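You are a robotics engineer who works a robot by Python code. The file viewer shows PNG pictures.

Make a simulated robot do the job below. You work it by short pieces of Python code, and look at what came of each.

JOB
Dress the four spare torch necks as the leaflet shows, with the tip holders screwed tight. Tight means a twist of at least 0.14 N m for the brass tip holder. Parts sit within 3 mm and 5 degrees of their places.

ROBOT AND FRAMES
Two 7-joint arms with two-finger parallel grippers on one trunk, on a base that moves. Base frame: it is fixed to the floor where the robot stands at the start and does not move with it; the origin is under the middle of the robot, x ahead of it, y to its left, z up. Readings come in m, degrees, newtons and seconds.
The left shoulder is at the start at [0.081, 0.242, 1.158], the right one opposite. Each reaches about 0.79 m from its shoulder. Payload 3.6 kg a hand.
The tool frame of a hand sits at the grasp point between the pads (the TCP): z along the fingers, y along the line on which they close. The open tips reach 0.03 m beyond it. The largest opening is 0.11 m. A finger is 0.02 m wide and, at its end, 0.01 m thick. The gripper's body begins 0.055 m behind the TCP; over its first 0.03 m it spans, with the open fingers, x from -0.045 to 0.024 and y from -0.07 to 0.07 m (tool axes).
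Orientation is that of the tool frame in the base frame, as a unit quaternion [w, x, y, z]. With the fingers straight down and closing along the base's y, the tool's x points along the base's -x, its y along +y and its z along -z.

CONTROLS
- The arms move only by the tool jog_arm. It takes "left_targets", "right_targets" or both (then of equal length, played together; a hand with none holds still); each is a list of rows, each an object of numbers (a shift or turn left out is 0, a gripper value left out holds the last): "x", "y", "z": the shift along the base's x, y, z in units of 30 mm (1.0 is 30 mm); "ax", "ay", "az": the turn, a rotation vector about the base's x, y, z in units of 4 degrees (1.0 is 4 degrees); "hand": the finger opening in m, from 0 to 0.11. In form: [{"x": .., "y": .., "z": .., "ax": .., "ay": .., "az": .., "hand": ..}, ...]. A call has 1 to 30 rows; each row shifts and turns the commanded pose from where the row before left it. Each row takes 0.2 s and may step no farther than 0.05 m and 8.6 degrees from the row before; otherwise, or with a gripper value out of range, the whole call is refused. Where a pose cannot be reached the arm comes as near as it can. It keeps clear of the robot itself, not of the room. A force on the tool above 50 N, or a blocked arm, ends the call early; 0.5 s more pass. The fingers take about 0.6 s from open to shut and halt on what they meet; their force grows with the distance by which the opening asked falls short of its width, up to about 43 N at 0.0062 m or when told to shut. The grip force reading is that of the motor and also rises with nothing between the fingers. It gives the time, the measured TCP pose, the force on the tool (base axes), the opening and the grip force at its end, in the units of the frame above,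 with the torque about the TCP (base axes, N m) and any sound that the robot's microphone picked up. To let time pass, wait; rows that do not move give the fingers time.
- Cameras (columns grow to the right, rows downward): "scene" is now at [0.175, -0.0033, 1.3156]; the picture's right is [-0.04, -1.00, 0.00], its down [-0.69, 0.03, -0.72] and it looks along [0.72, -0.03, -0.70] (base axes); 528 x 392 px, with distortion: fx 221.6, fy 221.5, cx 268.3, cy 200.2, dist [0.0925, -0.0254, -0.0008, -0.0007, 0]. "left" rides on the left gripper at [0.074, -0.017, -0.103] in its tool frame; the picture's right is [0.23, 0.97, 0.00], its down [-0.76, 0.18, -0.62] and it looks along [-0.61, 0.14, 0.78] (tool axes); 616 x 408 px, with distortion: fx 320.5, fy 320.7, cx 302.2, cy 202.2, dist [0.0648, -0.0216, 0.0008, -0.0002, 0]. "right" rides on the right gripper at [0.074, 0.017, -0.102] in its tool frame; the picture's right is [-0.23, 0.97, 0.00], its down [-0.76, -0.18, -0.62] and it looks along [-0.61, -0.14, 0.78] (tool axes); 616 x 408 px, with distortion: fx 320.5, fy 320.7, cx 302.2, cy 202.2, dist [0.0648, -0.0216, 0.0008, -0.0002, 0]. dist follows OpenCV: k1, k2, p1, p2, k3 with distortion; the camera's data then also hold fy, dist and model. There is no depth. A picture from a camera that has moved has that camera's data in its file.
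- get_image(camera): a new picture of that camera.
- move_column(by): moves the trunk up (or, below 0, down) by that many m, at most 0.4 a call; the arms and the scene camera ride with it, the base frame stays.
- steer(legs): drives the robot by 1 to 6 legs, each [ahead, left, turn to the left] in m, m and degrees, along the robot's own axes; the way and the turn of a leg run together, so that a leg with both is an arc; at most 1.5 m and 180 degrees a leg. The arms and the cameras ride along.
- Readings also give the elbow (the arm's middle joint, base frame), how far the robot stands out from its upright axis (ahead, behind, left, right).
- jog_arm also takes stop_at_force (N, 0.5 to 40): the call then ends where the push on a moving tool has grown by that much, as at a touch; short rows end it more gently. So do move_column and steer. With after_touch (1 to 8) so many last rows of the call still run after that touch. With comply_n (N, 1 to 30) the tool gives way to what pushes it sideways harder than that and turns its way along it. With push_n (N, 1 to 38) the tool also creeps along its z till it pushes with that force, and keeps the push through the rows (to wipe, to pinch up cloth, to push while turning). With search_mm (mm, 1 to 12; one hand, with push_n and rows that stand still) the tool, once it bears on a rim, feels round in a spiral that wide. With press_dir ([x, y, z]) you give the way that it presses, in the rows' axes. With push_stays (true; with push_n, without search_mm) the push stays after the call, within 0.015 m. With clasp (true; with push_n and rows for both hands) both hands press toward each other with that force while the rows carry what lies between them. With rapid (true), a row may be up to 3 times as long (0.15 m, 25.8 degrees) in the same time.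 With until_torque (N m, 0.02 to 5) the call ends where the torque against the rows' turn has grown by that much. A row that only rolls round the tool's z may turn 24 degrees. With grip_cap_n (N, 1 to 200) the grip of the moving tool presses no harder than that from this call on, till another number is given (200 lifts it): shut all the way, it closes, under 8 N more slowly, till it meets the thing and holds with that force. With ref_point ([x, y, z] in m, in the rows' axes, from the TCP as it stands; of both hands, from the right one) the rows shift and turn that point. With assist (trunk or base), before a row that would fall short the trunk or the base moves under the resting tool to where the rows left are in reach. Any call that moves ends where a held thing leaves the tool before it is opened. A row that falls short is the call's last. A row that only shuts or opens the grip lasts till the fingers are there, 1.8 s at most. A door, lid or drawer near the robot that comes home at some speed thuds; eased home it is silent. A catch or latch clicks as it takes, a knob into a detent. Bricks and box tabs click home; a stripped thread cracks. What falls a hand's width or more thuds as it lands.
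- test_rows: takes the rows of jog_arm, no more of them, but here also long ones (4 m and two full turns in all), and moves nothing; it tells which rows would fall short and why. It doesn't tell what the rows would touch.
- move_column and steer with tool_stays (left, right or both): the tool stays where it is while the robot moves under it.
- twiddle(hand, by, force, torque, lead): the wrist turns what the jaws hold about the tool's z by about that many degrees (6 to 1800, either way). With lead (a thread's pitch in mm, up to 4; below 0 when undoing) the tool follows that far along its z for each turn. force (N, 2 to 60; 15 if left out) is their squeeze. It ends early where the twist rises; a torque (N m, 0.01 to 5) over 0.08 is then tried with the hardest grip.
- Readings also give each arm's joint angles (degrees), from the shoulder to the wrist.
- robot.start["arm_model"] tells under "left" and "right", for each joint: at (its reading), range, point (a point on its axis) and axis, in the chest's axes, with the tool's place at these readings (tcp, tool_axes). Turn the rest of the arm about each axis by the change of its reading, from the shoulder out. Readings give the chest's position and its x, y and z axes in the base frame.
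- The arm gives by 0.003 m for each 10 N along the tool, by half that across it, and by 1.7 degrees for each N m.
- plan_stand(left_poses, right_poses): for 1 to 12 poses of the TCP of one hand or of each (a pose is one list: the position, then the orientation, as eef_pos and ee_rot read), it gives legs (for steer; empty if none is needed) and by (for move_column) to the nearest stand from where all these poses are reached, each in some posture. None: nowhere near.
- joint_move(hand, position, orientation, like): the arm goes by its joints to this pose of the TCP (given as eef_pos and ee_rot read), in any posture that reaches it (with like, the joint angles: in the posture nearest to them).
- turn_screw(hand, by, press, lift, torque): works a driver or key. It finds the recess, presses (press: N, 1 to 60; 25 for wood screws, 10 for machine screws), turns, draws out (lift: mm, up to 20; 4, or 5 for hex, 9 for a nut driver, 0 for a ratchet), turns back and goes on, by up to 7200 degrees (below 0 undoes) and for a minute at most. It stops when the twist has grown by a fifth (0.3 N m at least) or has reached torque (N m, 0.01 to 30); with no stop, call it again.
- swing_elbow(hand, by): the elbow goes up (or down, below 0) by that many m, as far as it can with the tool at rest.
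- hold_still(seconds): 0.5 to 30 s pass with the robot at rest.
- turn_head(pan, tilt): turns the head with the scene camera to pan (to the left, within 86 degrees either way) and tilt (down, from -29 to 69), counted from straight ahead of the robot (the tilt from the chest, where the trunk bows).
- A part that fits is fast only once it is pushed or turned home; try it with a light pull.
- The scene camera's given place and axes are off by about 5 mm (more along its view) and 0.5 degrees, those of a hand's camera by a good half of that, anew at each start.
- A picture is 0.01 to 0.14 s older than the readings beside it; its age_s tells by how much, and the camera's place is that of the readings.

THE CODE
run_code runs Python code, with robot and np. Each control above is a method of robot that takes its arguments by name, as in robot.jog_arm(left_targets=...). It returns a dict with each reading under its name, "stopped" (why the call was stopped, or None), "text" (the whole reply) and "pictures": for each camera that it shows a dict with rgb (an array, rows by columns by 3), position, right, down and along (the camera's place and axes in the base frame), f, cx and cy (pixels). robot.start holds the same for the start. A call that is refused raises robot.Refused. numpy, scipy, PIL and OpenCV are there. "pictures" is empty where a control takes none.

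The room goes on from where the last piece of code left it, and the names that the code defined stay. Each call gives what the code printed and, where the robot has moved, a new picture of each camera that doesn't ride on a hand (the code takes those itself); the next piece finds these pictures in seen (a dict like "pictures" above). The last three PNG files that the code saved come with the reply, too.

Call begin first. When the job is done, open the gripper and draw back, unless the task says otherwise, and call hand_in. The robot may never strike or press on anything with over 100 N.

Request:
begin()

```text
The code runs in /workdir/runs/start0.
clock: 0.0
left_eef_pos: [0.4462, 0.264, 1.1688]
left_ee_rot: [0.002, 0.0, 1.0, 0.0]
left_contact_force: [0.0, -1.0, -0.1]
left_ft_torque: [0.02, -0.01, -0.02]
left_grip_width: 0.11
left_grasp_force: 0.1
left_joint angles: [133.6, 52.3, -96.2, 103.8, 163.7, -132.3, 102.2]
left_elbow: [0.2603, 0.473, 1.2698]
right_eef_pos: [0.3344, -0.0984, 1.2402]
right_ee_rot: [-0.001, 0.0, 1.0, 0.0]
right_contact_force: [-0.6, -0.3, 1.2]
right_ft_torque: [-0.01, -0.01, -0.02]
right_grip_width: 0.1099
right_grasp_force: 0.1
right_joint angles: [137.9, 29.6, -78.9, 108.5, -96.4, 132.6, -140.6]
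right_elbow: [0.306, -0.3682, 1.3383]
trunk travel left (down, up): [-0.274, 0.489]
robot x, y, heading: [0.0045, -0.0028, -0.2]
stands out: [0.5, 0.276, 0.539, 0.434]
chest position: [0.0618, -0.0006, 1.1617]
chest axes: [[0.9851, 0.0, -0.1721], [0.0, 1.0, -0.0001], [0.1721, 0.0001, 0.9851]]
head pan, tilt: [-2.3, 44.0]
at 0 s; pictures: scene
```

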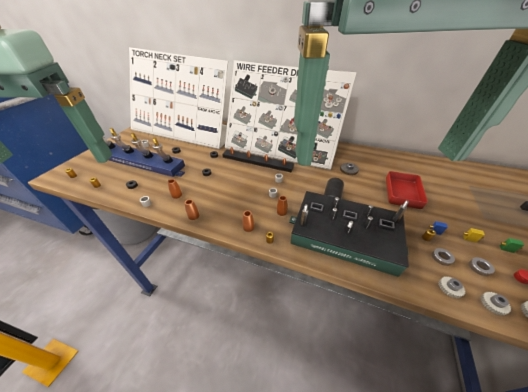

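```python
from PIL import Image
import cv2
def save(p,name,scale=2):
    im=Image.fromarray(p['rgb']); 
    if scale!=1: im=im.resize((im.width*scale,im.height*scale),Image.LANCZOS)
    im.save(name)
print(robot.start.keys())
print(robot.start['arm_model'])
for c in ['scene','left','right']:
    r=robot.get_image(camera=c)
    p=r['pictures'][c]
    print(c,{k:v for k,v in p.items() if k!='rgb'})
    save(p,c+'.png')
```

```text
dict_keys(['stopped', 'text', 'clock', 'left_eef_pos', 'left_ee_rot', 'left_contact_force', 'left_ft_torque', 'left_grip_width', 'left_grasp_force', 'left_joint angles', 'left_elbow', 'right_eef_pos', 'right_ee_rot', 'right_contact_force', 'right_ft_torque', 'right_grip_width', 'right_grasp_force', 'right_joint angles', 'right_elbow', 'trunk travel left (down, up)', 'robot x, y, heading', 'stands out', 'chest position', 'chest axes', 'head pan, tilt', 'pictures', 'arm_model'])
{'left': {'at': [133.64, 52.28, -96.2, 103.81, 163.71, -132.29, 102.22], 'range': [[-66.0, 170.0], [-23.0, 147.0], [-147.0, 147.0], [2.0, 144.0], [-164.0, 164.0], [-164.0, 164.0], [-172.0, 172.0]], 'point': [[0.0194, 0.1736, 0.0002], [0.0194, 0.2416, 0.0002], [0.0608, 0.3157, 0.0398], [0.1762, 0.4707, 0.1456], [0.241, 0.417, 0.1931], [0.3427, 0.2643, 0.2617], [0.3523, 0.2643, 0.2076]], 'axis': [[0.0, -1.0, -0.0001], [-0.6906, -0.0001, 0.7233], [-0.4425, -0.7909, -0.4226], [0.6247, 0.0662, -0.7781], [-0.5191, 0.7795, -0.3505], [-0.9206, 0.1836, 0.3447], [-0.1746, 0.0001, 0.9846]], 'slides': [False, False, False, False, False, False, False], 'tcp': [0.3759, 0.2643, 0.0747], 'tool_axes': [[-0.9846, 0.0003, -0.1746], [0.0003, 1.0, 0.0], [0.1746, -0.0001, -0.9846]]}, 'right': {'at': [137.86, 29.6, -78.86, 108.51, -96.36, 132.58, -140.64], 'range': [[-66.0, 170.0], [-23.0, 147.0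], [-147.0, 147.0], [2.0, 144.0], [-164.0, 164.0], [-164.0, 164.0], [-172.0, 172.0]], 'point': [[0.0194, -0.1738, 0.0002], [0.0194, -0.2418, 0.0002], [0.0739, -0.288, 0.0605], [0.2066, -0.371, 0.2157], [0.2232, -0.2878, 0.2619], [0.2207, -0.0987, 0.3126], [0.2301, -0.0986, 0.2585]], 'axis': [[0.0, -1.0, -0.0001], [0.7418, 0.0001, -0.6706], [0.5831, -0.494, 0.645], [-0.7918, -0.1681, 0.5871], [-0.0129, 0.9658, 0.2591], [-0.4559, 0.6692, -0.5868], [0.1713, 0.0002, -0.9852]], 'slides': [False, False, False, False, False, False, False], 'tcp': [0.2532, -0.0986, 0.1255], 'tool_axes': [[-0.9852, -0.0008, -0.1713], [-0.0008, 1.0, 0.0001], [0.1713, 0.0002, -0.9852]]}}
scene {'position': array([ 0.175 , -0.0033,  1.3156]), 'right': array([-4.050e-02, -9.992e-01,  1.000e-04]), 'down': array([-0.6945,  0.0281, -0.7189]), 'along': array([ 0.7183, -0.0292, -0.6951]), 'f': 221.6, 'cx': 268.3, 'cy': 200.2, 'fy': 221.5, 'dist': array([ 0.0925, -0.0254, -0.0008, -0.0007,  0.    ]), 'model': 'radial', 'age_s': 0.032}
left {'position': array([0.3718, 0.2465, 1.2714]), 'right': array([-2.260e-01,  9.741e-01, -1.000e-04]), 'down': array([0.76  , 0.1764, 0.6255]), 'along': array([ 0.6093,  0.1413, -0.7802]), 'f': 320.5, 'cx': 302.2, 'cy': 202.2, 'fy': 320.7, 'dist': array([ 0.0648, -0.0216,  0.0008, -0.0002,  0.    ]), 'model': 'radial', 'age_s': 0.037}
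right {'position': array([ 0.2603, -0.0802,  1.3414]), 'right': array([ 2.249e-01,  9.744e-01, -9.000e-04]), 'down': array([ 0.7637, -0.1757,  0.6212]), 'along': array([ 0.6051, -0.1404, -0.7836]), 'f': 320.5, 'cx': 302.2, 'cy': 202.2, 'fy': 320.7, 'dist': array([ 0.0648, -0.0216,  0.0008, -0.0002,  0.    ]), 'model': 'radial', 'age_s': 0.047}
at 0 s; pictures: scene.png, left.png, right.png
```

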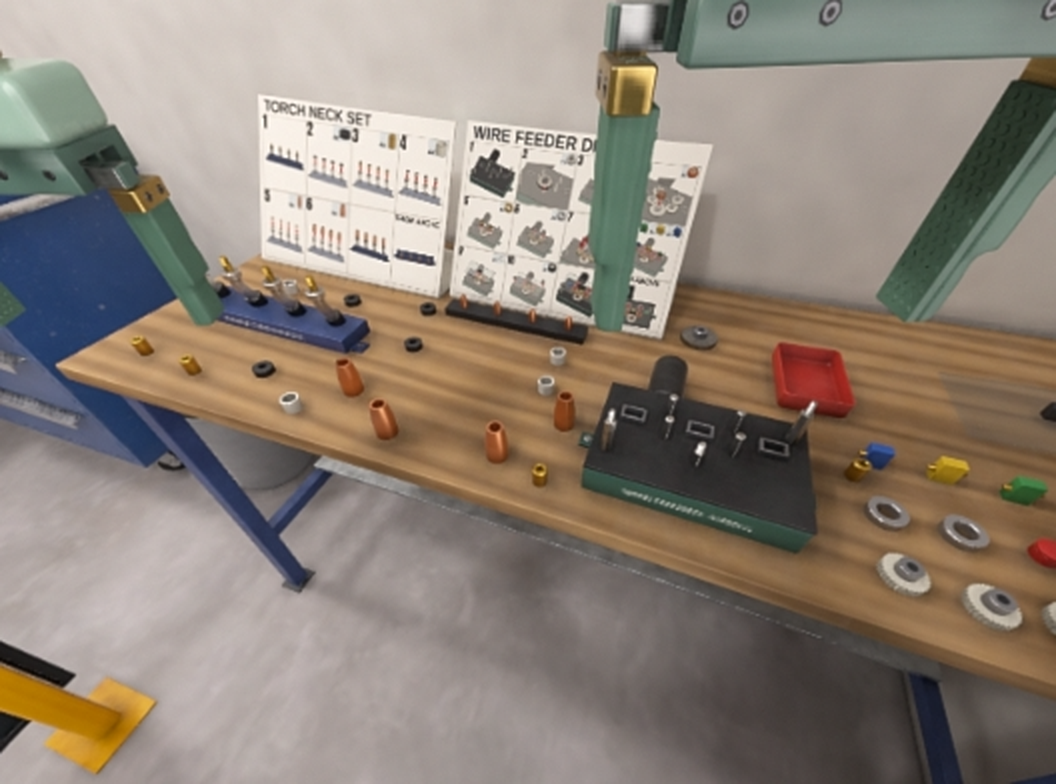

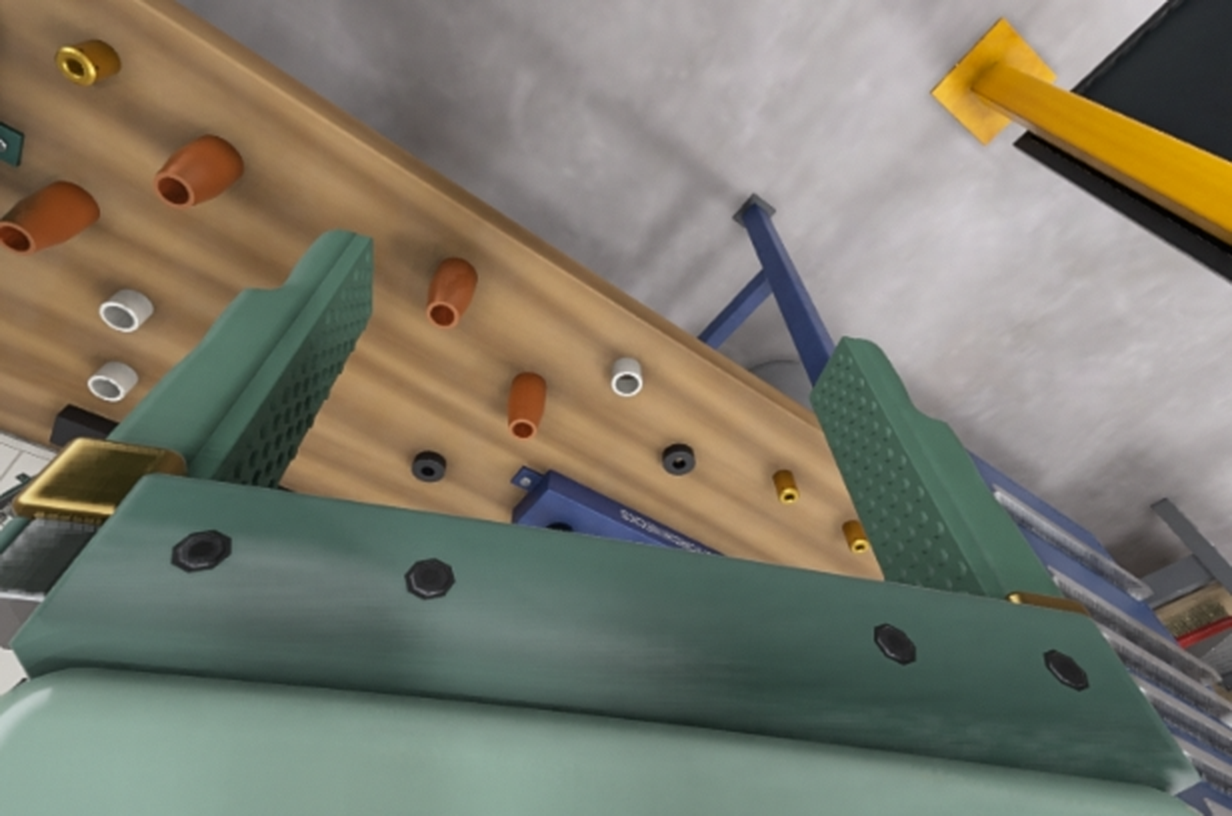

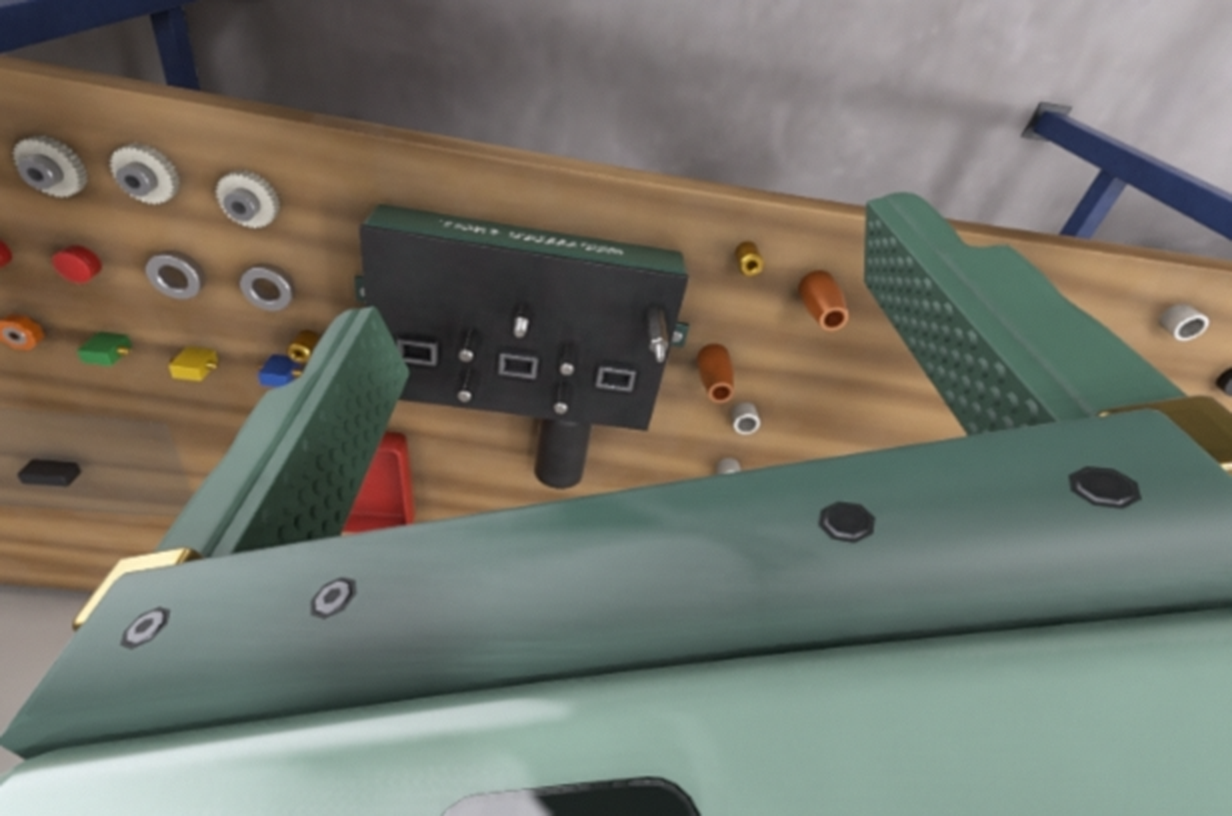

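```python
from scipy.spatial.transform import Rotation as Rot
np.set_printoptions(precision=4,suppress=True,linewidth=160)
def Kof(p): return np.array([[p['f'],0,p['cx']],[0,p.get('fy',p['f']),p['cy']],[0,0,1.]])
def Rof(p):
    M=np.array([p['right'],p['down'],p['along']],float).T
    U,S,Vt=np.linalg.svd(M); return U@Vt
def ray(p,u,v):
    x=cv2.undistortPointsIter(np.array([[[u,v]]],float),Kof(p),np.array(p['dist'],float),None,None,(cv2.TERM_CRITERIA_COUNT|cv2.TERM_CRITERIA_EPS,50,1e-9))[0,0]
    d=Rof(p)@np.array([x[0],x[1],1.]); return np.array(p['position'],float),d/np.linalg.norm(d)
def onz(p,u,v,z):
    o,d=ray(p,u,v); return o+d*(z-o[2])/d[2]
def proj(p,X):
    X=np.atleast_2d(np.array(X,float)); Xc=(X-p['position'])@Rof(p)
    uv,_=cv2.projectPoints(Xc,np.zeros(3),np.zeros(3),Kof(p),np.array(p['dist'],float)); return uv[:,0,:]
def tri(obs):
    A=np.zeros((3,3));b=np.zeros(3);rs=[]
    for p,u,v in obs:
        o,d=ray(p,u,v);M=np.eye(3)-np.outer(d,d);A+=M;b+=M@o;rs.append((o,M))
    X=np.linalg.solve(A,b); return X,[float(np.linalg.norm(M@(X-o))) for o,M in rs]
P0={c:robot.get_image(camera=c)['pictures'][c] for c in ['scene','left','right']}
S,L,Rr=P0['scene'],P0['left'],P0['right']
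print('brass',tri([(S,270,235),(L,38.5,32.5),(Rr,375,132)]))
print('noz',tri([(S,248,213.5),(L,87,95),(Rr,416,160)]))
print('white',tri([(S,144.5,199),(L,313,190.5),(Rr,594,162)]))
print('black',tri([(S,131.5,183),(L,339,230)]))
print('brass',tri([(S,93,179),(L,394,247)]))
for n,(u,v) in dict(edgeL=(30,183),edgeR=(527,345),leafBL=(131,130),leafBR=(223,147),jigFL=(108,159),jigFR=(178,175),rackL=(224,156),rackR=(292,170)).items():
    print(n,onz(S,u,v,0.9))
```

```text
brass (array([ 0.5182, -0.0203,  0.8618]), [0.0014966064687319195, 0.002920495989526628, 0.0027195655893805545])
noz (array([0.5651, 0.035 , 0.8933]), [0.0018249387136129434, 0.002262709612723759, 0.0024930529183163318])
white (array([0.6598, 0.3317, 0.8635]), [0.0012760551237173247, 0.002911628025168217, 0.003878059660129969])
black (array([0.7382, 0.3981, 0.8614]), [0.00019321327889246492, 0.00019321327889256884])
brass (array([0.7376, 0.4966, 0.8803]), [0.0009349441479923909, 0.0009349441479924181])
edgeL [0.6974 0.6251 0.9   ]
edgeR [ 0.268  -0.4051  0.9   ]
leafBL [1.0085 0.4845 0.9   ]
leafBR [0.8821 0.1286 0.9   ]
jigFL [0.8126 0.4797 0.9   ]
jigFR [0.7241 0.2457 0.9   ]
rackL [0.8244 0.1196 0.9   ]
rackR [ 0.7374 -0.1004  0.9   ]
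at 0 s; pictures: none, as the robot has not moved
```

```python
for n,(u,v) in dict(edgeL=(30,183),edgeR=(527,345),leafBL=(131,130),leafBR=(223,147),jigFL=(108,159),jigFR=(178,175),rackL=(224,156),rackR=(292,170)).items():
    print(n,onz(S,u,v,0.85))
for n,(u,v) in dict(post=(55,362),postc=(77,350),leg=(149,290),dark=(35,340)).items():
    print(n,onz(S,u,v,0.0))
r=robot.turn_head(pan=55,tilt=55); print(r['text'])
pa=robot.get_image(camera='scene')['pictures']['scene']; save(pa,'a.png')
r=robot.turn_head(pan=0,tilt=69)
pb=robot.get_image(camera='scene')['pictures']['scene']; save(pb,'b.png')
r=robot.turn_head(pan=20,tilt=35)
pc=robot.get_image(camera='scene')['pictures']['scene']; save(pc,'c.png')
```

```text
edgeL [0.7603 0.7007 0.85  ]
edgeR [ 0.2792 -0.4534  0.85  ]
leafBL [1.1088 0.5432 0.85  ]
leafBR [0.9672 0.1445 0.85  ]
jigFL [0.8894 0.5378 0.85  ]
jigFR [0.7902 0.2756 0.85  ]
rackL [0.9026 0.1343 0.85  ]
rackR [ 0.8051 -0.1121  0.85  ]
post [0.489  0.9776 0.    ]
postc [0.5309 0.9053 0.    ]
leg [0.8039 0.6718 0.    ]
dark [0.5878 1.1305 0.    ]
clock: 1.7
left_eef_pos: [0.4462, 0.264, 1.1688]
left_ee_rot: [0.002, 0.0, 1.0, 0.0]
left_contact_force: [0.3, 0.7, -0.2]
left_ft_torque: [0.0, -0.01, 0.02]
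left_grip_width: 0.11
left_grasp_force: 0.1
left_joint angles: [133.6, 52.3, -96.2, 103.8, 163.7, -132.3, 102.2]
left_elbow: [0.2603, 0.473, 1.2698]
right_eef_pos: [0.3344, -0.0984, 1.2402]
right_ee_rot: [-0.001, 0.0, 1.0, 0.0]
right_contact_force: [0.6, -1.4, -0.3]
right_ft_torque: [0.01, -0.01, 0.04]
right_grip_width: 0.1099
right_grasp_force: 0.0
right_joint angles: [137.9, 29.6, -78.9, 108.5, -96.4, 132.6, -140.6]
right_elbow: [0.306, -0.3682, 1.3383]
trunk travel left (down, up): [-0.274, 0.489]
robot x, y, heading: [0.0045, -0.0028, -0.2]
stands out: [0.5, 0.276, 0.539, 0.434]
chest position: [0.0618, -0.0006, 1.1617]
chest axes: [[0.9851, 0.0, -0.1721], [0.0, 1.0, -0.0001], [0.1721, 0.0001, 0.9851]]
head pan, tilt: [55.1, 55.1]
at 5 s; pictures: scene, a.png, b.png, c.png
```

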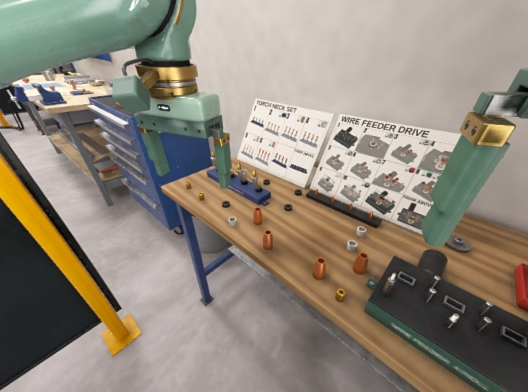

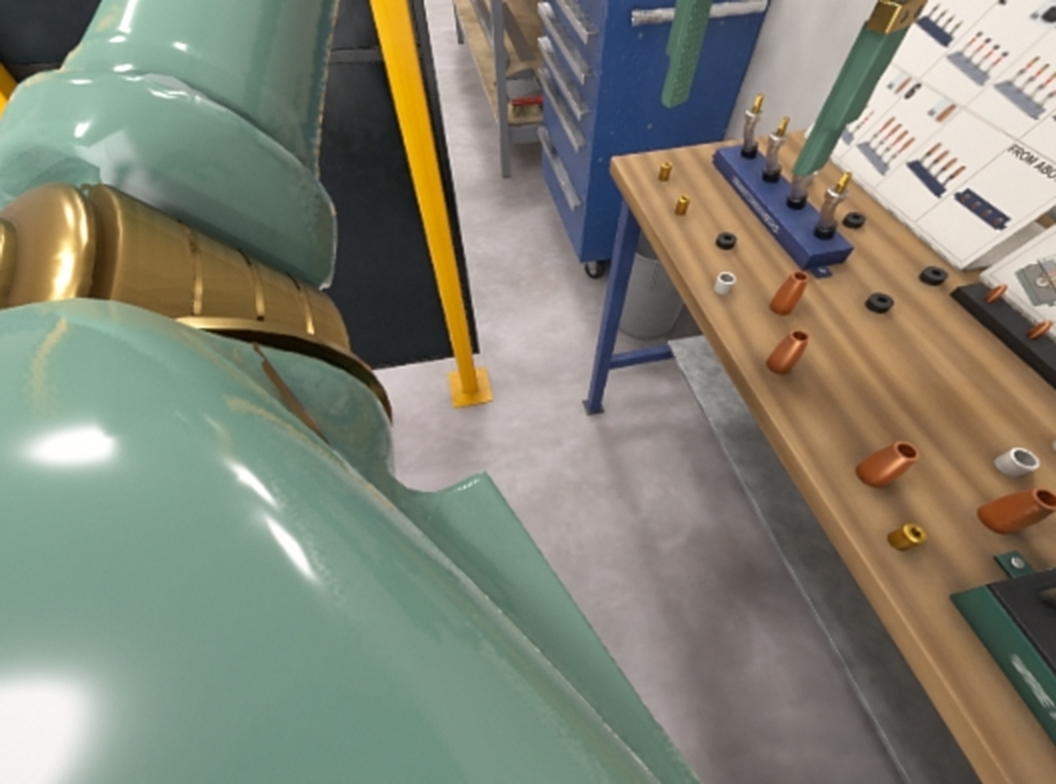

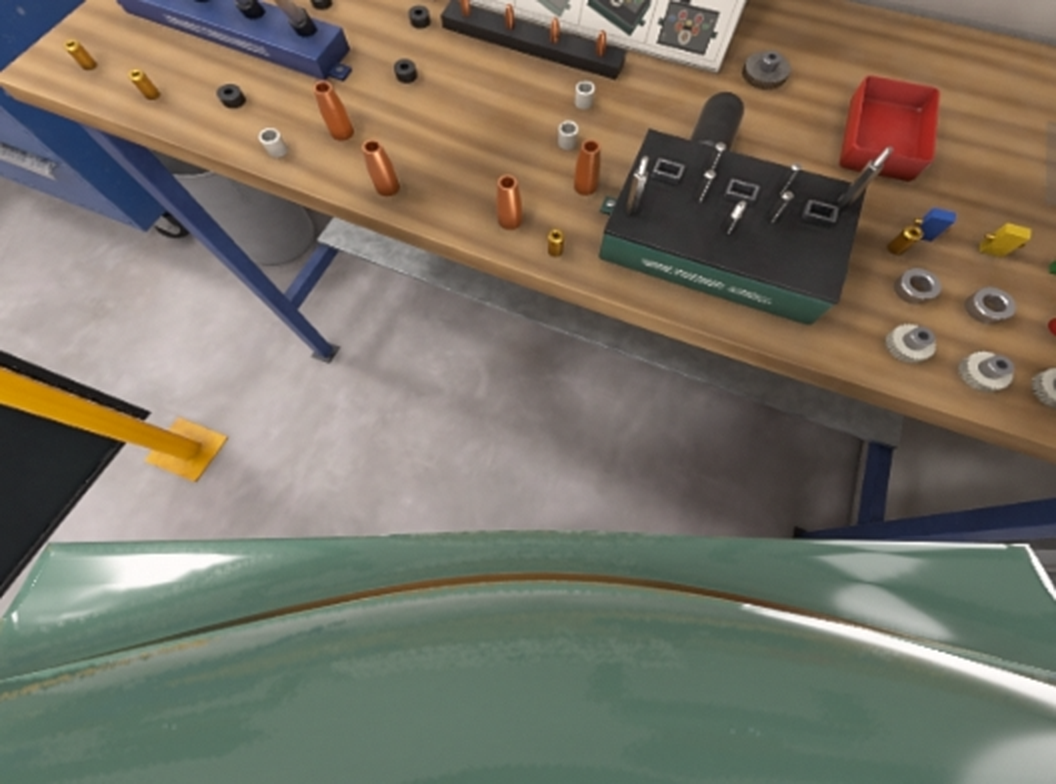

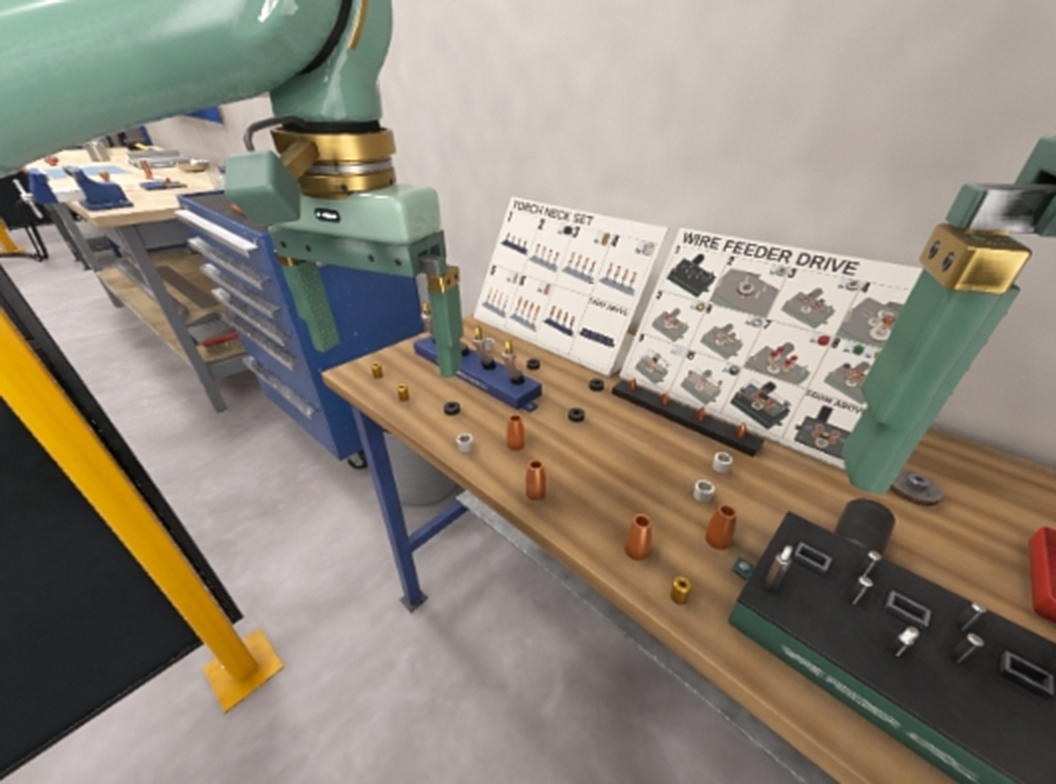

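```python
e1=onz(pb,2,41,0.85); e2=onz(pb,527,218,0.85); print(e1,e2)
e3=onz(pa,306,79,0.85); e4=onz(pa,500,388,0.85); print(e3,e4)
for a,b in [(e1,e2),(e3,e4)]:
    d=a-b; print(np.degrees(np.arctan2(-d[0],d[1])))
th=np.radians(-22.6); U=np.array([np.cos(th),np.sin(th),0]); V=np.array([-np.sin(th),np.cos(th),0]); Z=np.array([0,0,1.])
def uv(X): return np.array([X@U,X@V,X[2]])
for n,(p,u,v) in dict(post=(pa,235,195),pan1=(pa,239,176),pan2=(pa,183,184),pan3=(pb,0,295),pan4=(pb,74,207),leg=(pb,162,177),legR=(pb,400,268)).items():
    print(n,uv(onz(p,u,v,0.03)))
```

```text
[0.7575 0.6922 0.85  ] [ 0.279  -0.4926  0.85  ]
[0.7565 0.7012 0.85  ] [ 0.3996 -0.1566  0.85  ]
-21.99070638050227
-22.590377330275114
post [0.067  1.0683 0.03  ]
pan1 [0.1197 1.2387 0.03  ]
pan2 [-0.2863  1.2462  0.03  ]
pan3 [-0.3771  1.2566  0.03  ]
pan4 [0.1182 1.2484 0.03  ]
leg [0.472  0.9099 0.03  ]
legR [ 0.4971 -0.5451  0.03  ]
at 5 s; pictures: none, as the robot has not moved
```

```python
def brief(r,h=None):
    s=f"t={r['clock']} stop={r['stopped']}"
    for k in (['left','right'] if h is None else [h]):
        if k+'_eef_pos' in r:
            s+=f"\n {k}: pos={np.array(r[k+'_eef_pos'])} q={np.array(r[k+'_ee_rot'])} F={np.array(r[k+'_contact_force'])} T={np.array(r[k+'_ft_torque'])} w={r[k+'_grip_width']} gf={r[k+'_grasp_force']} J={r[k+'_joint angles']}"
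    extra=[l for l in r['text'].split('\n') if not l.startswith(('clock','left_','right_','trunk travel','robot x','stands out','chest','head pan'))]
    if extra: s+='\n '+' | '.join(extra)
    print(s)
r=robot.steer(legs=[[0,0,-22.3],[0.06,0.38,0]]); print(r['text'])
robot.turn_head(pan=10,tilt=40)
pa=robot.get_image(camera='scene')['pictures']['scene']; save(pa,'a.png')
```

```text
clock: 8.7
left_eef_pos: [0.7092, 0.4034, 1.1699]
left_ee_rot: [0.0, 0.193, 0.981, -0.001]
left_contact_force: [0.5, -0.9, -0.9]
left_ft_torque: [0.0, 0.0, 0.01]
left_grip_width: 0.11
left_grasp_force: 0.0
left_joint angles: [133.7, 52.3, -96.3, 103.8, 163.8, -132.3, 102.2]
left_elbow: [0.6162, 0.662, 1.2732]
right_eef_pos: [0.4698, 0.1095, 1.2404]
right_ee_rot: [-0.002, 0.192, 0.981, 0.0]
right_contact_force: [0.7, 0.7, -0.1]
right_ft_torque: [-0.04, 0.03, -0.01]
right_grip_width: 0.1099
right_grasp_force: 0.1
right_joint angles: [137.9, 29.6, -78.9, 108.4, -96.4, 132.6, -140.7]
right_elbow: [0.3316, -0.1313, 1.3373]
trunk travel left (down, up): [-0.274, 0.489]
robot x, y, heading: [0.194, 0.3288, -22.4]
stands out: [0.5, 0.317, 0.54, 0.433]
chest position: [0.2546, 0.304, 1.161]
chest axes: [[0.9121, -0.372, -0.1721], [0.3775, 0.926, -0.0009], [0.1598, -0.0641, 0.9851]]
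head pan, tilt: [20.0, 34.9]
at 10 s; pictures: scene, a.png
```

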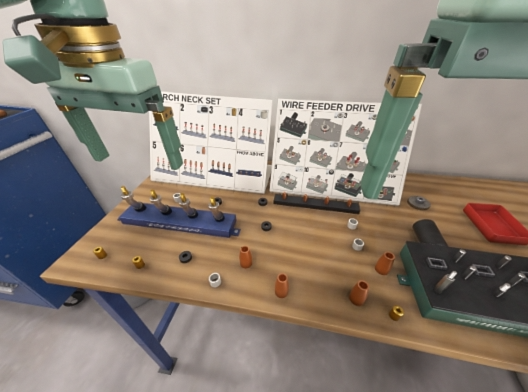

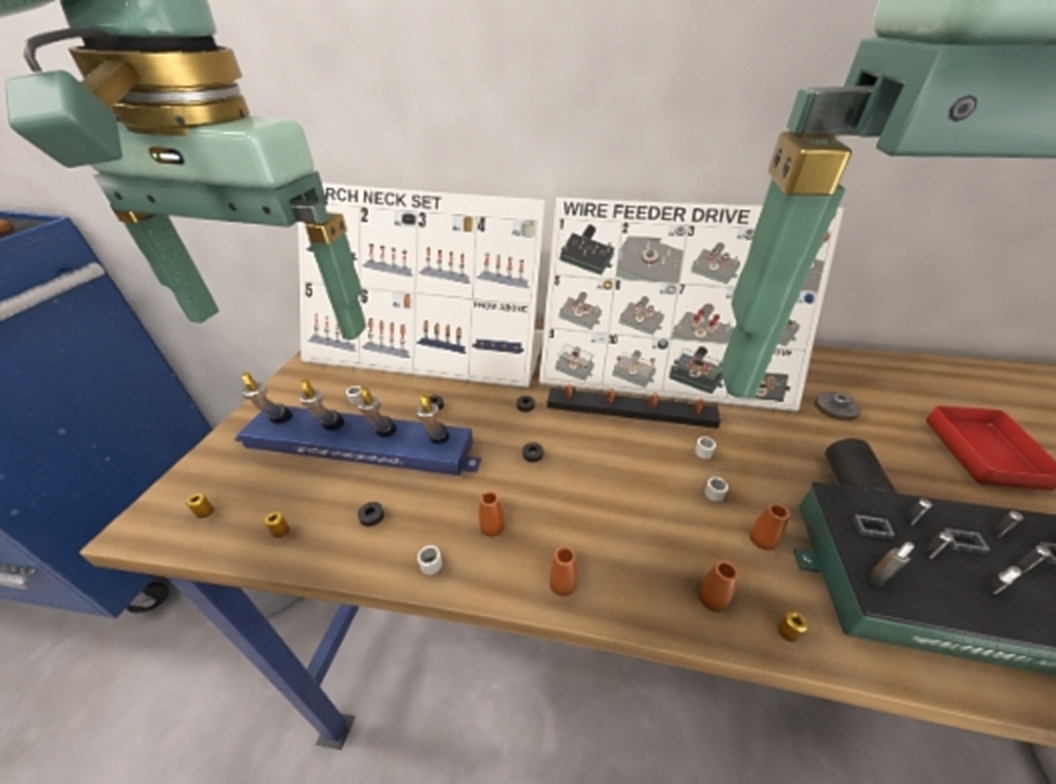

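```python
for n,obs in dict(TR=[(S,227.5,60),(pa,272,99)],BR=[(S,223,147),(pa,264.5,193)],BL=[(S,131,130),(pa,150.5,180)],neck4=[(S,155,140),(pa,212.5,198.5)],neck1=[(S,112,129),(pa,123.5,187.5)]).items():
    X,e=tri(obs); print(n,uv(X),e)
def W(u,v,z): return u*U+v*V+z*Z
def q2R(q): return Rot.from_quat([q[1],q[2],q[3],q[0]]).as_matrix()
def R2q(R):
    q=Rot.from_matrix(R).as_quat(); return [float(q[3]),float(q[0]),float(q[1]),float(q[2])]
R0=np.array([-U,V,-Z]).T
def RV(axis,deg): return Rot.from_rotvec(np.array(axis)/np.linalg.norm(axis)*np.radians(deg)).as_matrix()
def ori(yaw=0,pitch=0,roll=0):
    # pitch>0: fingers lean away from the robot ; yaw about z
    return RV(Z,yaw)@RV(V,-pitch)@RV(U,roll)@R0
ST={}
def upd(r):
    global ST
    if 'left_eef_pos' in r: ST=r
    return r
def now():
    return upd(robot.get_image(camera='scene'))
def pose(h): return np.array(ST[h+'_eef_pos'],float),q2R(ST[h+'_ee_rot'])
def mkrows(dp,rv,hand=None,step=0.03,astep=6.,n=None):
    if n is None: n=max(1,int(np.ceil(max(np.linalg.norm(dp)/step,np.linalg.norm(rv)/astep))))
    rows=[]
    for i in range(n):
        d=dict(x=float(dp[0]/n/0.03),y=float(dp[1]/n/0.03),z=float(dp[2]/n/0.03),ax=float(rv[0]/n/4),ay=float(rv[1]/n/4),az=float(rv[2]/n/4))
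        if hand is not None: d['hand']=float(hand)
        rows.append(d)
    return rows
def delta(h,p,R):
    p0,Rc=pose(h)
    dp=np.zeros(3) if p is None else np.array(p)-p0
    rv=np.zeros(3) if R is None else np.degrees(Rot.from_matrix(R@Rc.T).as_rotvec())
    return dp,rv
def jog(h,rows,**kw):
    return upd(robot.jog_arm(**{h+'_targets':rows},**kw))
def goto(h,p=None,R=None,hand=None,step=0.03,astep=6.,**kw):
    dp,rv=delta(h,p,R); rows=mkrows(dp,rv,hand,step,astep)
    while rows:
        r=jog(h,rows[:30],**kw); rows=rows[30:]
        if r['stopped']: break
    return r
def test(h,p=None,R=None):
    dp,rv=delta(h,p,R); rows=mkrows(dp,rv,None,0.04,8)
    if len(rows)>30: rows=mkrows(dp,rv,None,n=30)
    r=robot.test_rows(**{h+'_targets':rows}); return r['text']
def pic(c):
    r=upd(robot.get_image(camera=c)); return r['pictures'][c]
def show(p,name,scale=2,flip=True,box=None):
    im=Image.fromarray(p['rgb'])
    if box is not None: im=im.crop(box)
    im=im.resize((int(im.width*scale),int(im.height*scale)),Image.BICUBIC)
    if flip: im=im.rotate(180)
    im.save(name)
r=now(); print(r.keys()); print(uv(pose('left')[0]),uv(pose('right')[0]))
print(test('left',W(0.64,0.70,1.05),ori(0,45)))
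```

```text
TR [0.9776 0.518  1.1091] [0.000644862490024981, 0.0006448624900249106]
BR [0.8547 0.5197 0.8314] [0.005551715993265945, 0.00555171599326617]
BL [0.8264 0.9409 0.8439] [0.0017784396009790596, 0.0017784396009791967]
neck4 [0.6371 0.6118 0.9608] [0.00043630949453513735, 0.0004363094945353756]
neck1 [0.79   1.0145 0.8395] [0.010349047770928895, 0.010349047770928852]
dict_keys(['stopped', 'text', 'taken', 'pictures'])
Traceback (most recent call last):
  File "code6", line 54, in <module>
    r=now(); print(r.keys()); print(uv(pose('left')[0]),uv(pose('right')[0]))
                                       ~~~~^^^^^^^^
  File "code6", line 20, in pose
    def pose(h): return np.array(ST[h+'_eef_pos'],float),q2R(ST[h+'_ee_rot'])
                                 ~~^^^^^^^^^^^^^^
KeyError: 'left_eef_pos'
at 10 s; pictures: none, as the robot has not moved
```

```python
def now(): return upd(robot.hold_still(seconds=0.5))
r=now(); print(r['text']); print(uv(pose('left')[0]),uv(pose('right')[0]))
print(test('left',W(0.66,0.70,1.06),ori(0,45)))
```

```text
clock: 10.3
left_eef_pos: [0.7096, 0.4024, 1.169]
left_ee_rot: [0.001, 0.193, 0.981, 0.0]
left_contact_force: [0.4, 0.0, 0.0]
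left_mean force: [0.29, 0.07, 0.03]
left_ft_torque: [0.0, 0.02, 0.0]
left_grip_width: 0.11
left_grasp_force: 0.1
left_joint angles: [133.7, 52.3, -96.3, 103.8, 163.8, -132.3, 102.2]
left_elbow: [0.6167, 0.6607, 1.272]
right_eef_pos: [0.4687, 0.1092, 1.24]
right_ee_rot: [-0.002, 0.192, 0.981, 0.0]
right_contact_force: [-0.3, 0.0, 0.2]
right_mean force: [-0.08, -0.22, -0.17]
right_ft_torque: [-0.03, -0.02, 0.01]
right_grip_width: 0.1099
right_grasp_force: 0.1
right_joint angles: [137.9, 29.6, -78.9, 108.4, -96.4, 132.6, -140.7]
right_elbow: [0.3316, -0.1313, 1.3373]
trunk travel left (down, up): [-0.274, 0.489]
robot x, y, heading: [0.1938, 0.3285, -22.4]
stands out: [0.5, 0.317, 0.539, 0.434]
chest position: [0.2533, 0.3024, 1.161]
chest axes: [[0.9121, -0.372, -0.1721], [0.3777, 0.9259, -0.0001], [0.1594, -0.0649, 0.9851]]
head pan, tilt: [10.0, 39.9]
[0.5005 0.6442 1.169 ] [0.3907 0.2809 1.24  ]
every row is in reach
at 10 s; pictures: scene
```

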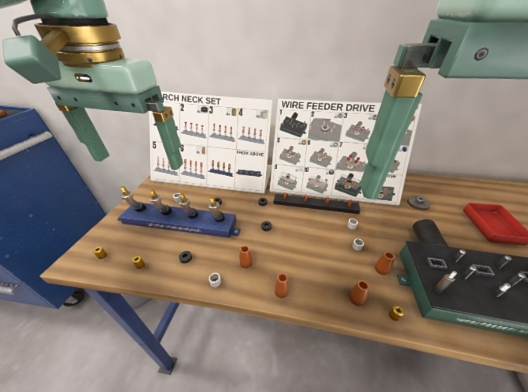

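```python
r=goto('left',W(0.66,0.70,1.07),ori(0,45)); brief(r,'left')
p1=pic('left'); show(p1,'a.png',2.5)
```

```text
t=12.4 stop=None
 left: pos=[0.8782 0.3936 1.0702] q=[ 0.376  0.185  0.905 -0.073] F=[-0.2 -0.5 -0.5] T=[0.04 0.02 0.02] w=0.11 gf=0.1 J=[96.5, 62.0, -77.2, 107.8, 81.8, -80.9, 71.6]
 left joints allow a turn about the tool's z of: [240.0, -100.0]
at 12 s; pictures: scene, a.png
```

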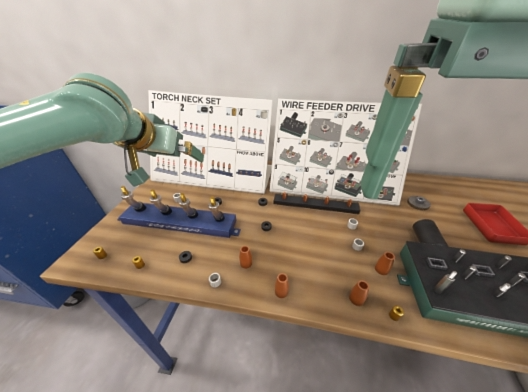

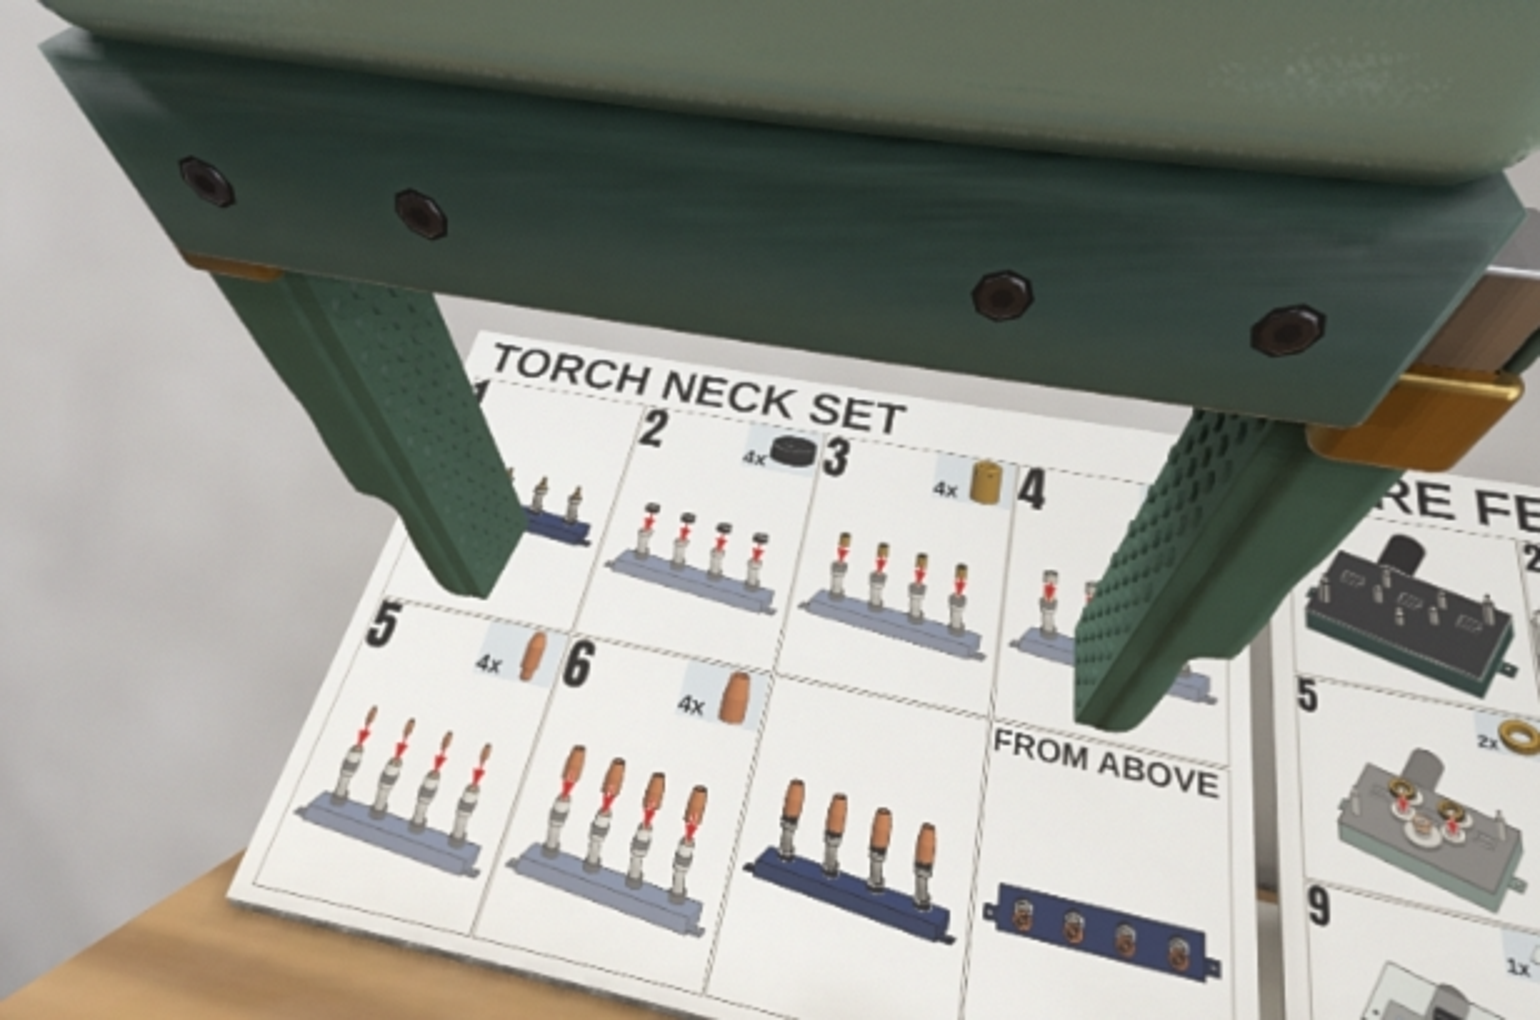

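```python
def unf(x,y,scale,box=(0,0,616,408)):
    # pixel in flipped, scaled crop -> raw pixel
    return box[2]-x/scale-0.5, box[3]-y/scale-0.5
for n,obs in dict(TL=[(p1,*unf(479,330,2.5)),(seen['scene'],148,90.5),(S,129.5,47.5)],BL=[(p1,*unf(227,898,2.5)),(S,131,130),(pa,150.5,180)]).items():
    X,e=tri(obs); print(n,uv(X),e)
```

```text
TL [0.9737 0.9362 1.1083] [0.0017433160517193304, 0.0019012947615228279, 0.0011307381110154508]
BL [0.8232 0.9347 0.8487] [0.004290070041461848, 0.003828842836791051, 0.0014961242982190353]
at 12 s; pictures: none, as the robot has not moved
```

```python
LB=W(0.823,0.936,0.849); LUP=W(0.1505,0,0.2596); LUP/=np.linalg.norm(LUP)
def rect(p,o,ex,ey,w,h,res,name=None):
    xs=np.arange(0,w,res); ys=np.arange(0,h,res)
    gx,gy=np.meshgrid(xs,ys); X=o+gx.reshape(-1,1)*ex+gy.reshape(-1,1)*ey
    Xc=(X-p['position'])@Rof(p); x=Xc[:,0]/Xc[:,2]; y=Xc[:,1]/Xc[:,2]; r2=x*x+y*y; k=p['dist']
    f=1+k[0]*r2+k[1]*r2*r2
    xd=x*f+2*k[2]*x*y+k[3]*(r2+2*x*x); yd=y*f+k[2]*(r2+2*y*y)+2*k[3]*x*y
    mx=(xd*p['f']+p['cx']); my=(yd*p['fy']+p['cy']); bad=(r2>2.5)|(Xc[:,2]<0); mx[bad]=-10
    im=cv2.remap(p['rgb'],mx.reshape(gx.shape).astype(np.float32),my.reshape(gx.shape).astype(np.float32),cv2.INTER_CUBIC)
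    if name: Image.fromarray(im).save(name)
    return im
r=goto('left',W(0.85,0.78,1.09),ori(0,40)); brief(r,'left')
p2=pic('left'); rect(p2,LB+LUP*0.30,-V,-LUP,0.32,0.30,0.00025,'a.png')
r=goto('left',W(0.85,0.62,1.09),ori(0,40)); brief(r,'left')
p3=pic('left'); rect(p3,LB+LUP*0.30-V*0.12,-V,-LUP,0.32,0.30,0.00025,'b.png')
```

```text
t=14.2 stop=None
 left: pos=[1.0696 0.3926 1.0879] q=[ 0.336  0.18   0.922 -0.069] F=[-0.8  0.2  0. ] T=[0.02 0.01 0.01] w=0.11 gf=0.0 J=[104.5, 21.3, -67.7, 15.3, 93.1, -71.2, 11.7]
 left hand out of reach, approached as far as the arm can: row 7 (row 7: the arm is stretched; short by 0.016 m and 0.0 degrees) | left joints allow a turn about the tool's z of: [180.0, -160.0]
t=16.0 stop=None
 left: pos=[1.0213 0.2458 1.0886] q=[ 0.336  0.183  0.921 -0.067] F=[0.7 0.1 0.8] T=[-0.01 -0.01 -0.01] w=0.11 gf=0.0 J=[102.8, 12.9, -70.9, 29.1, 84.2, -74.4, 36.9]
 left joints allow a turn about the tool's z of: [210.0, -130.0]
at 16 s; pictures: scene, a.png, b.png
```

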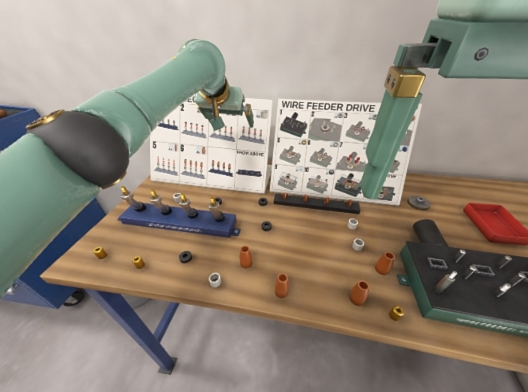

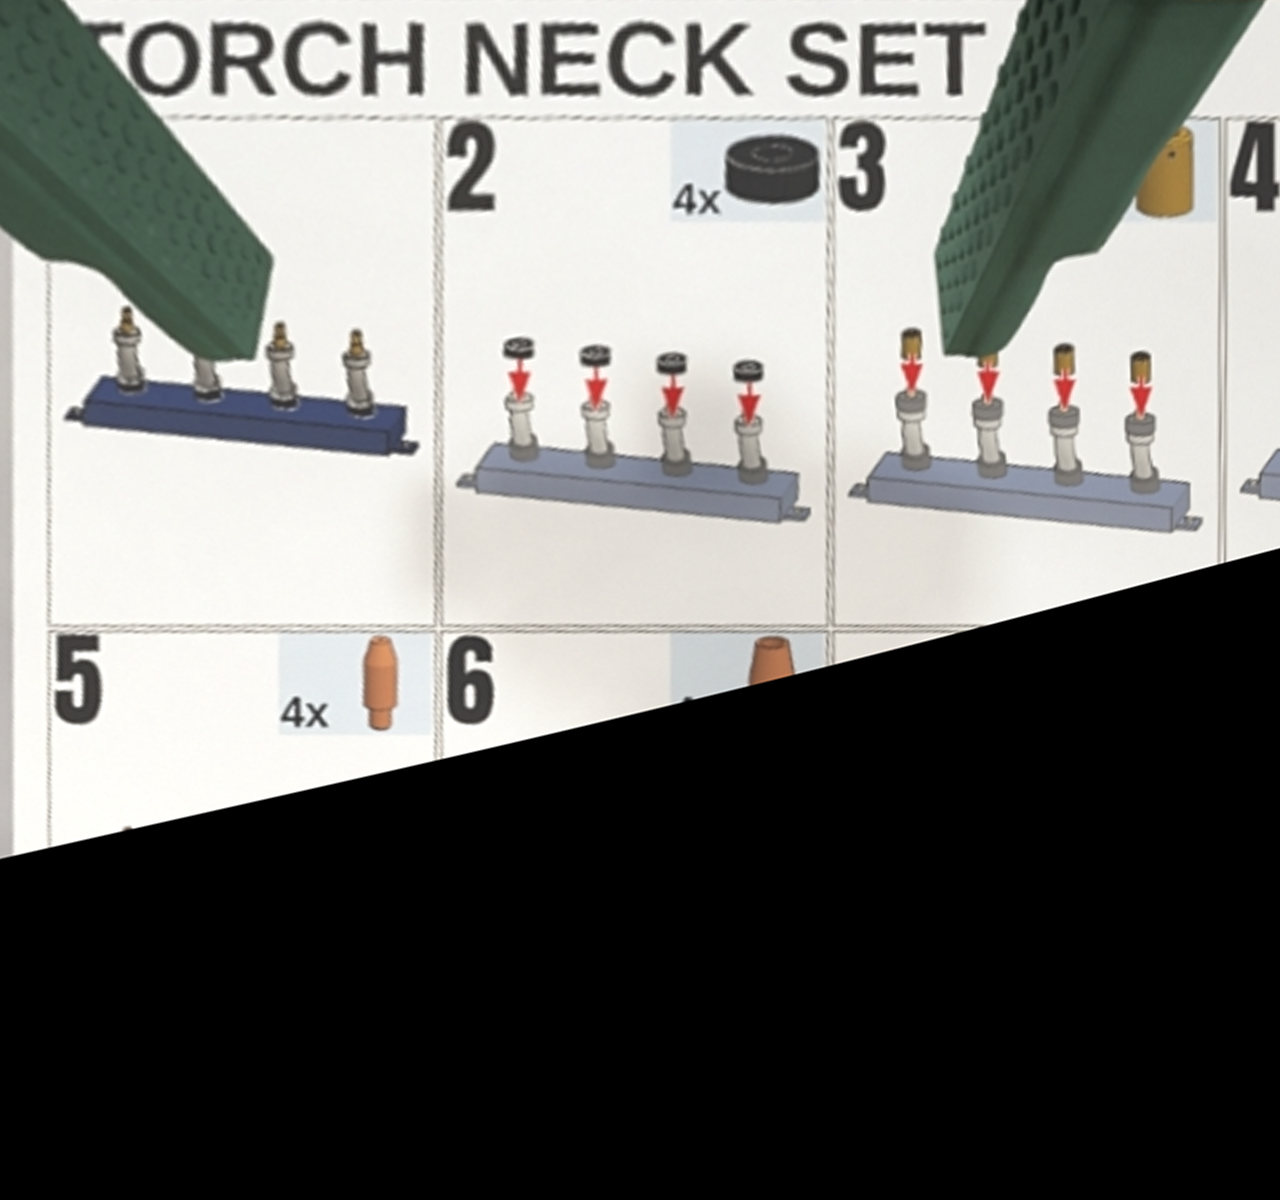

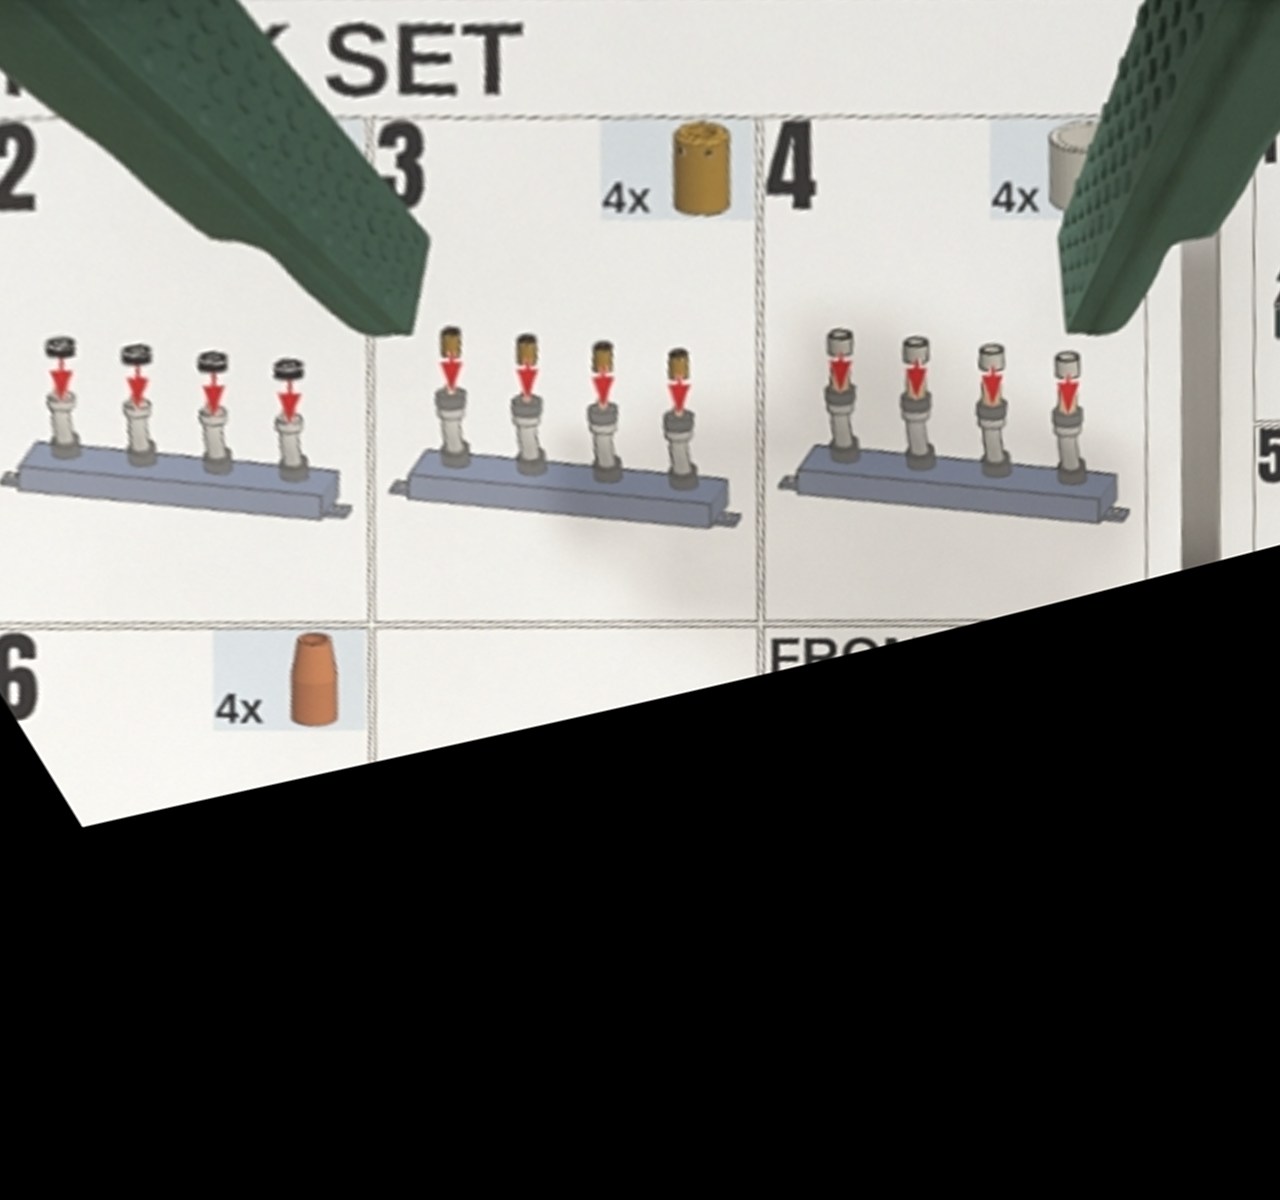

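```python
r=goto('left',W(0.79,0.62,1.02),ori(0,25)); brief(r,'left')
p4=pic('left'); rect(p4,LB+LUP*0.16-V*0.18,-V,-LUP,0.24,0.16,0.0002,'a.png')
r=goto('left',W(0.79,0.79,1.02),ori(0,25)); brief(r,'left')
p5=pic('left'); rect(p5,LB+LUP*0.16,-V,-LUP,0.24,0.16,0.0002,'b.png')
```

```text
t=18.0 stop=None
 left: pos=[0.9694 0.2677 1.0227] q=[ 0.213  0.194  0.957 -0.043] F=[ 0.   0.5 -0.3] T=[ 0.01 -0.02  0.03] w=0.11 gf=0.1 J=[98.8, 21.4, -76.8, 46.2, 96.8, -89.8, 50.3]
 left joints allow a turn about the tool's z of: [220.0, -120.0]
t=19.7 stop=None
 left: pos=[1.0318 0.4252 1.0205] q=[ 0.213  0.191  0.957 -0.044] F=[-0.4 -0.5 -0.2] T=[0.01 0.06 0.  ] w=0.11 gf=0.0 J=[98.9, 28.0, -68.3, 26.0, 97.8, -87.0, 21.3]
 left joints allow a turn about the tool's z of: [190.0, -150.0]
at 20 s; pictures: scene, a.png, b.png
```

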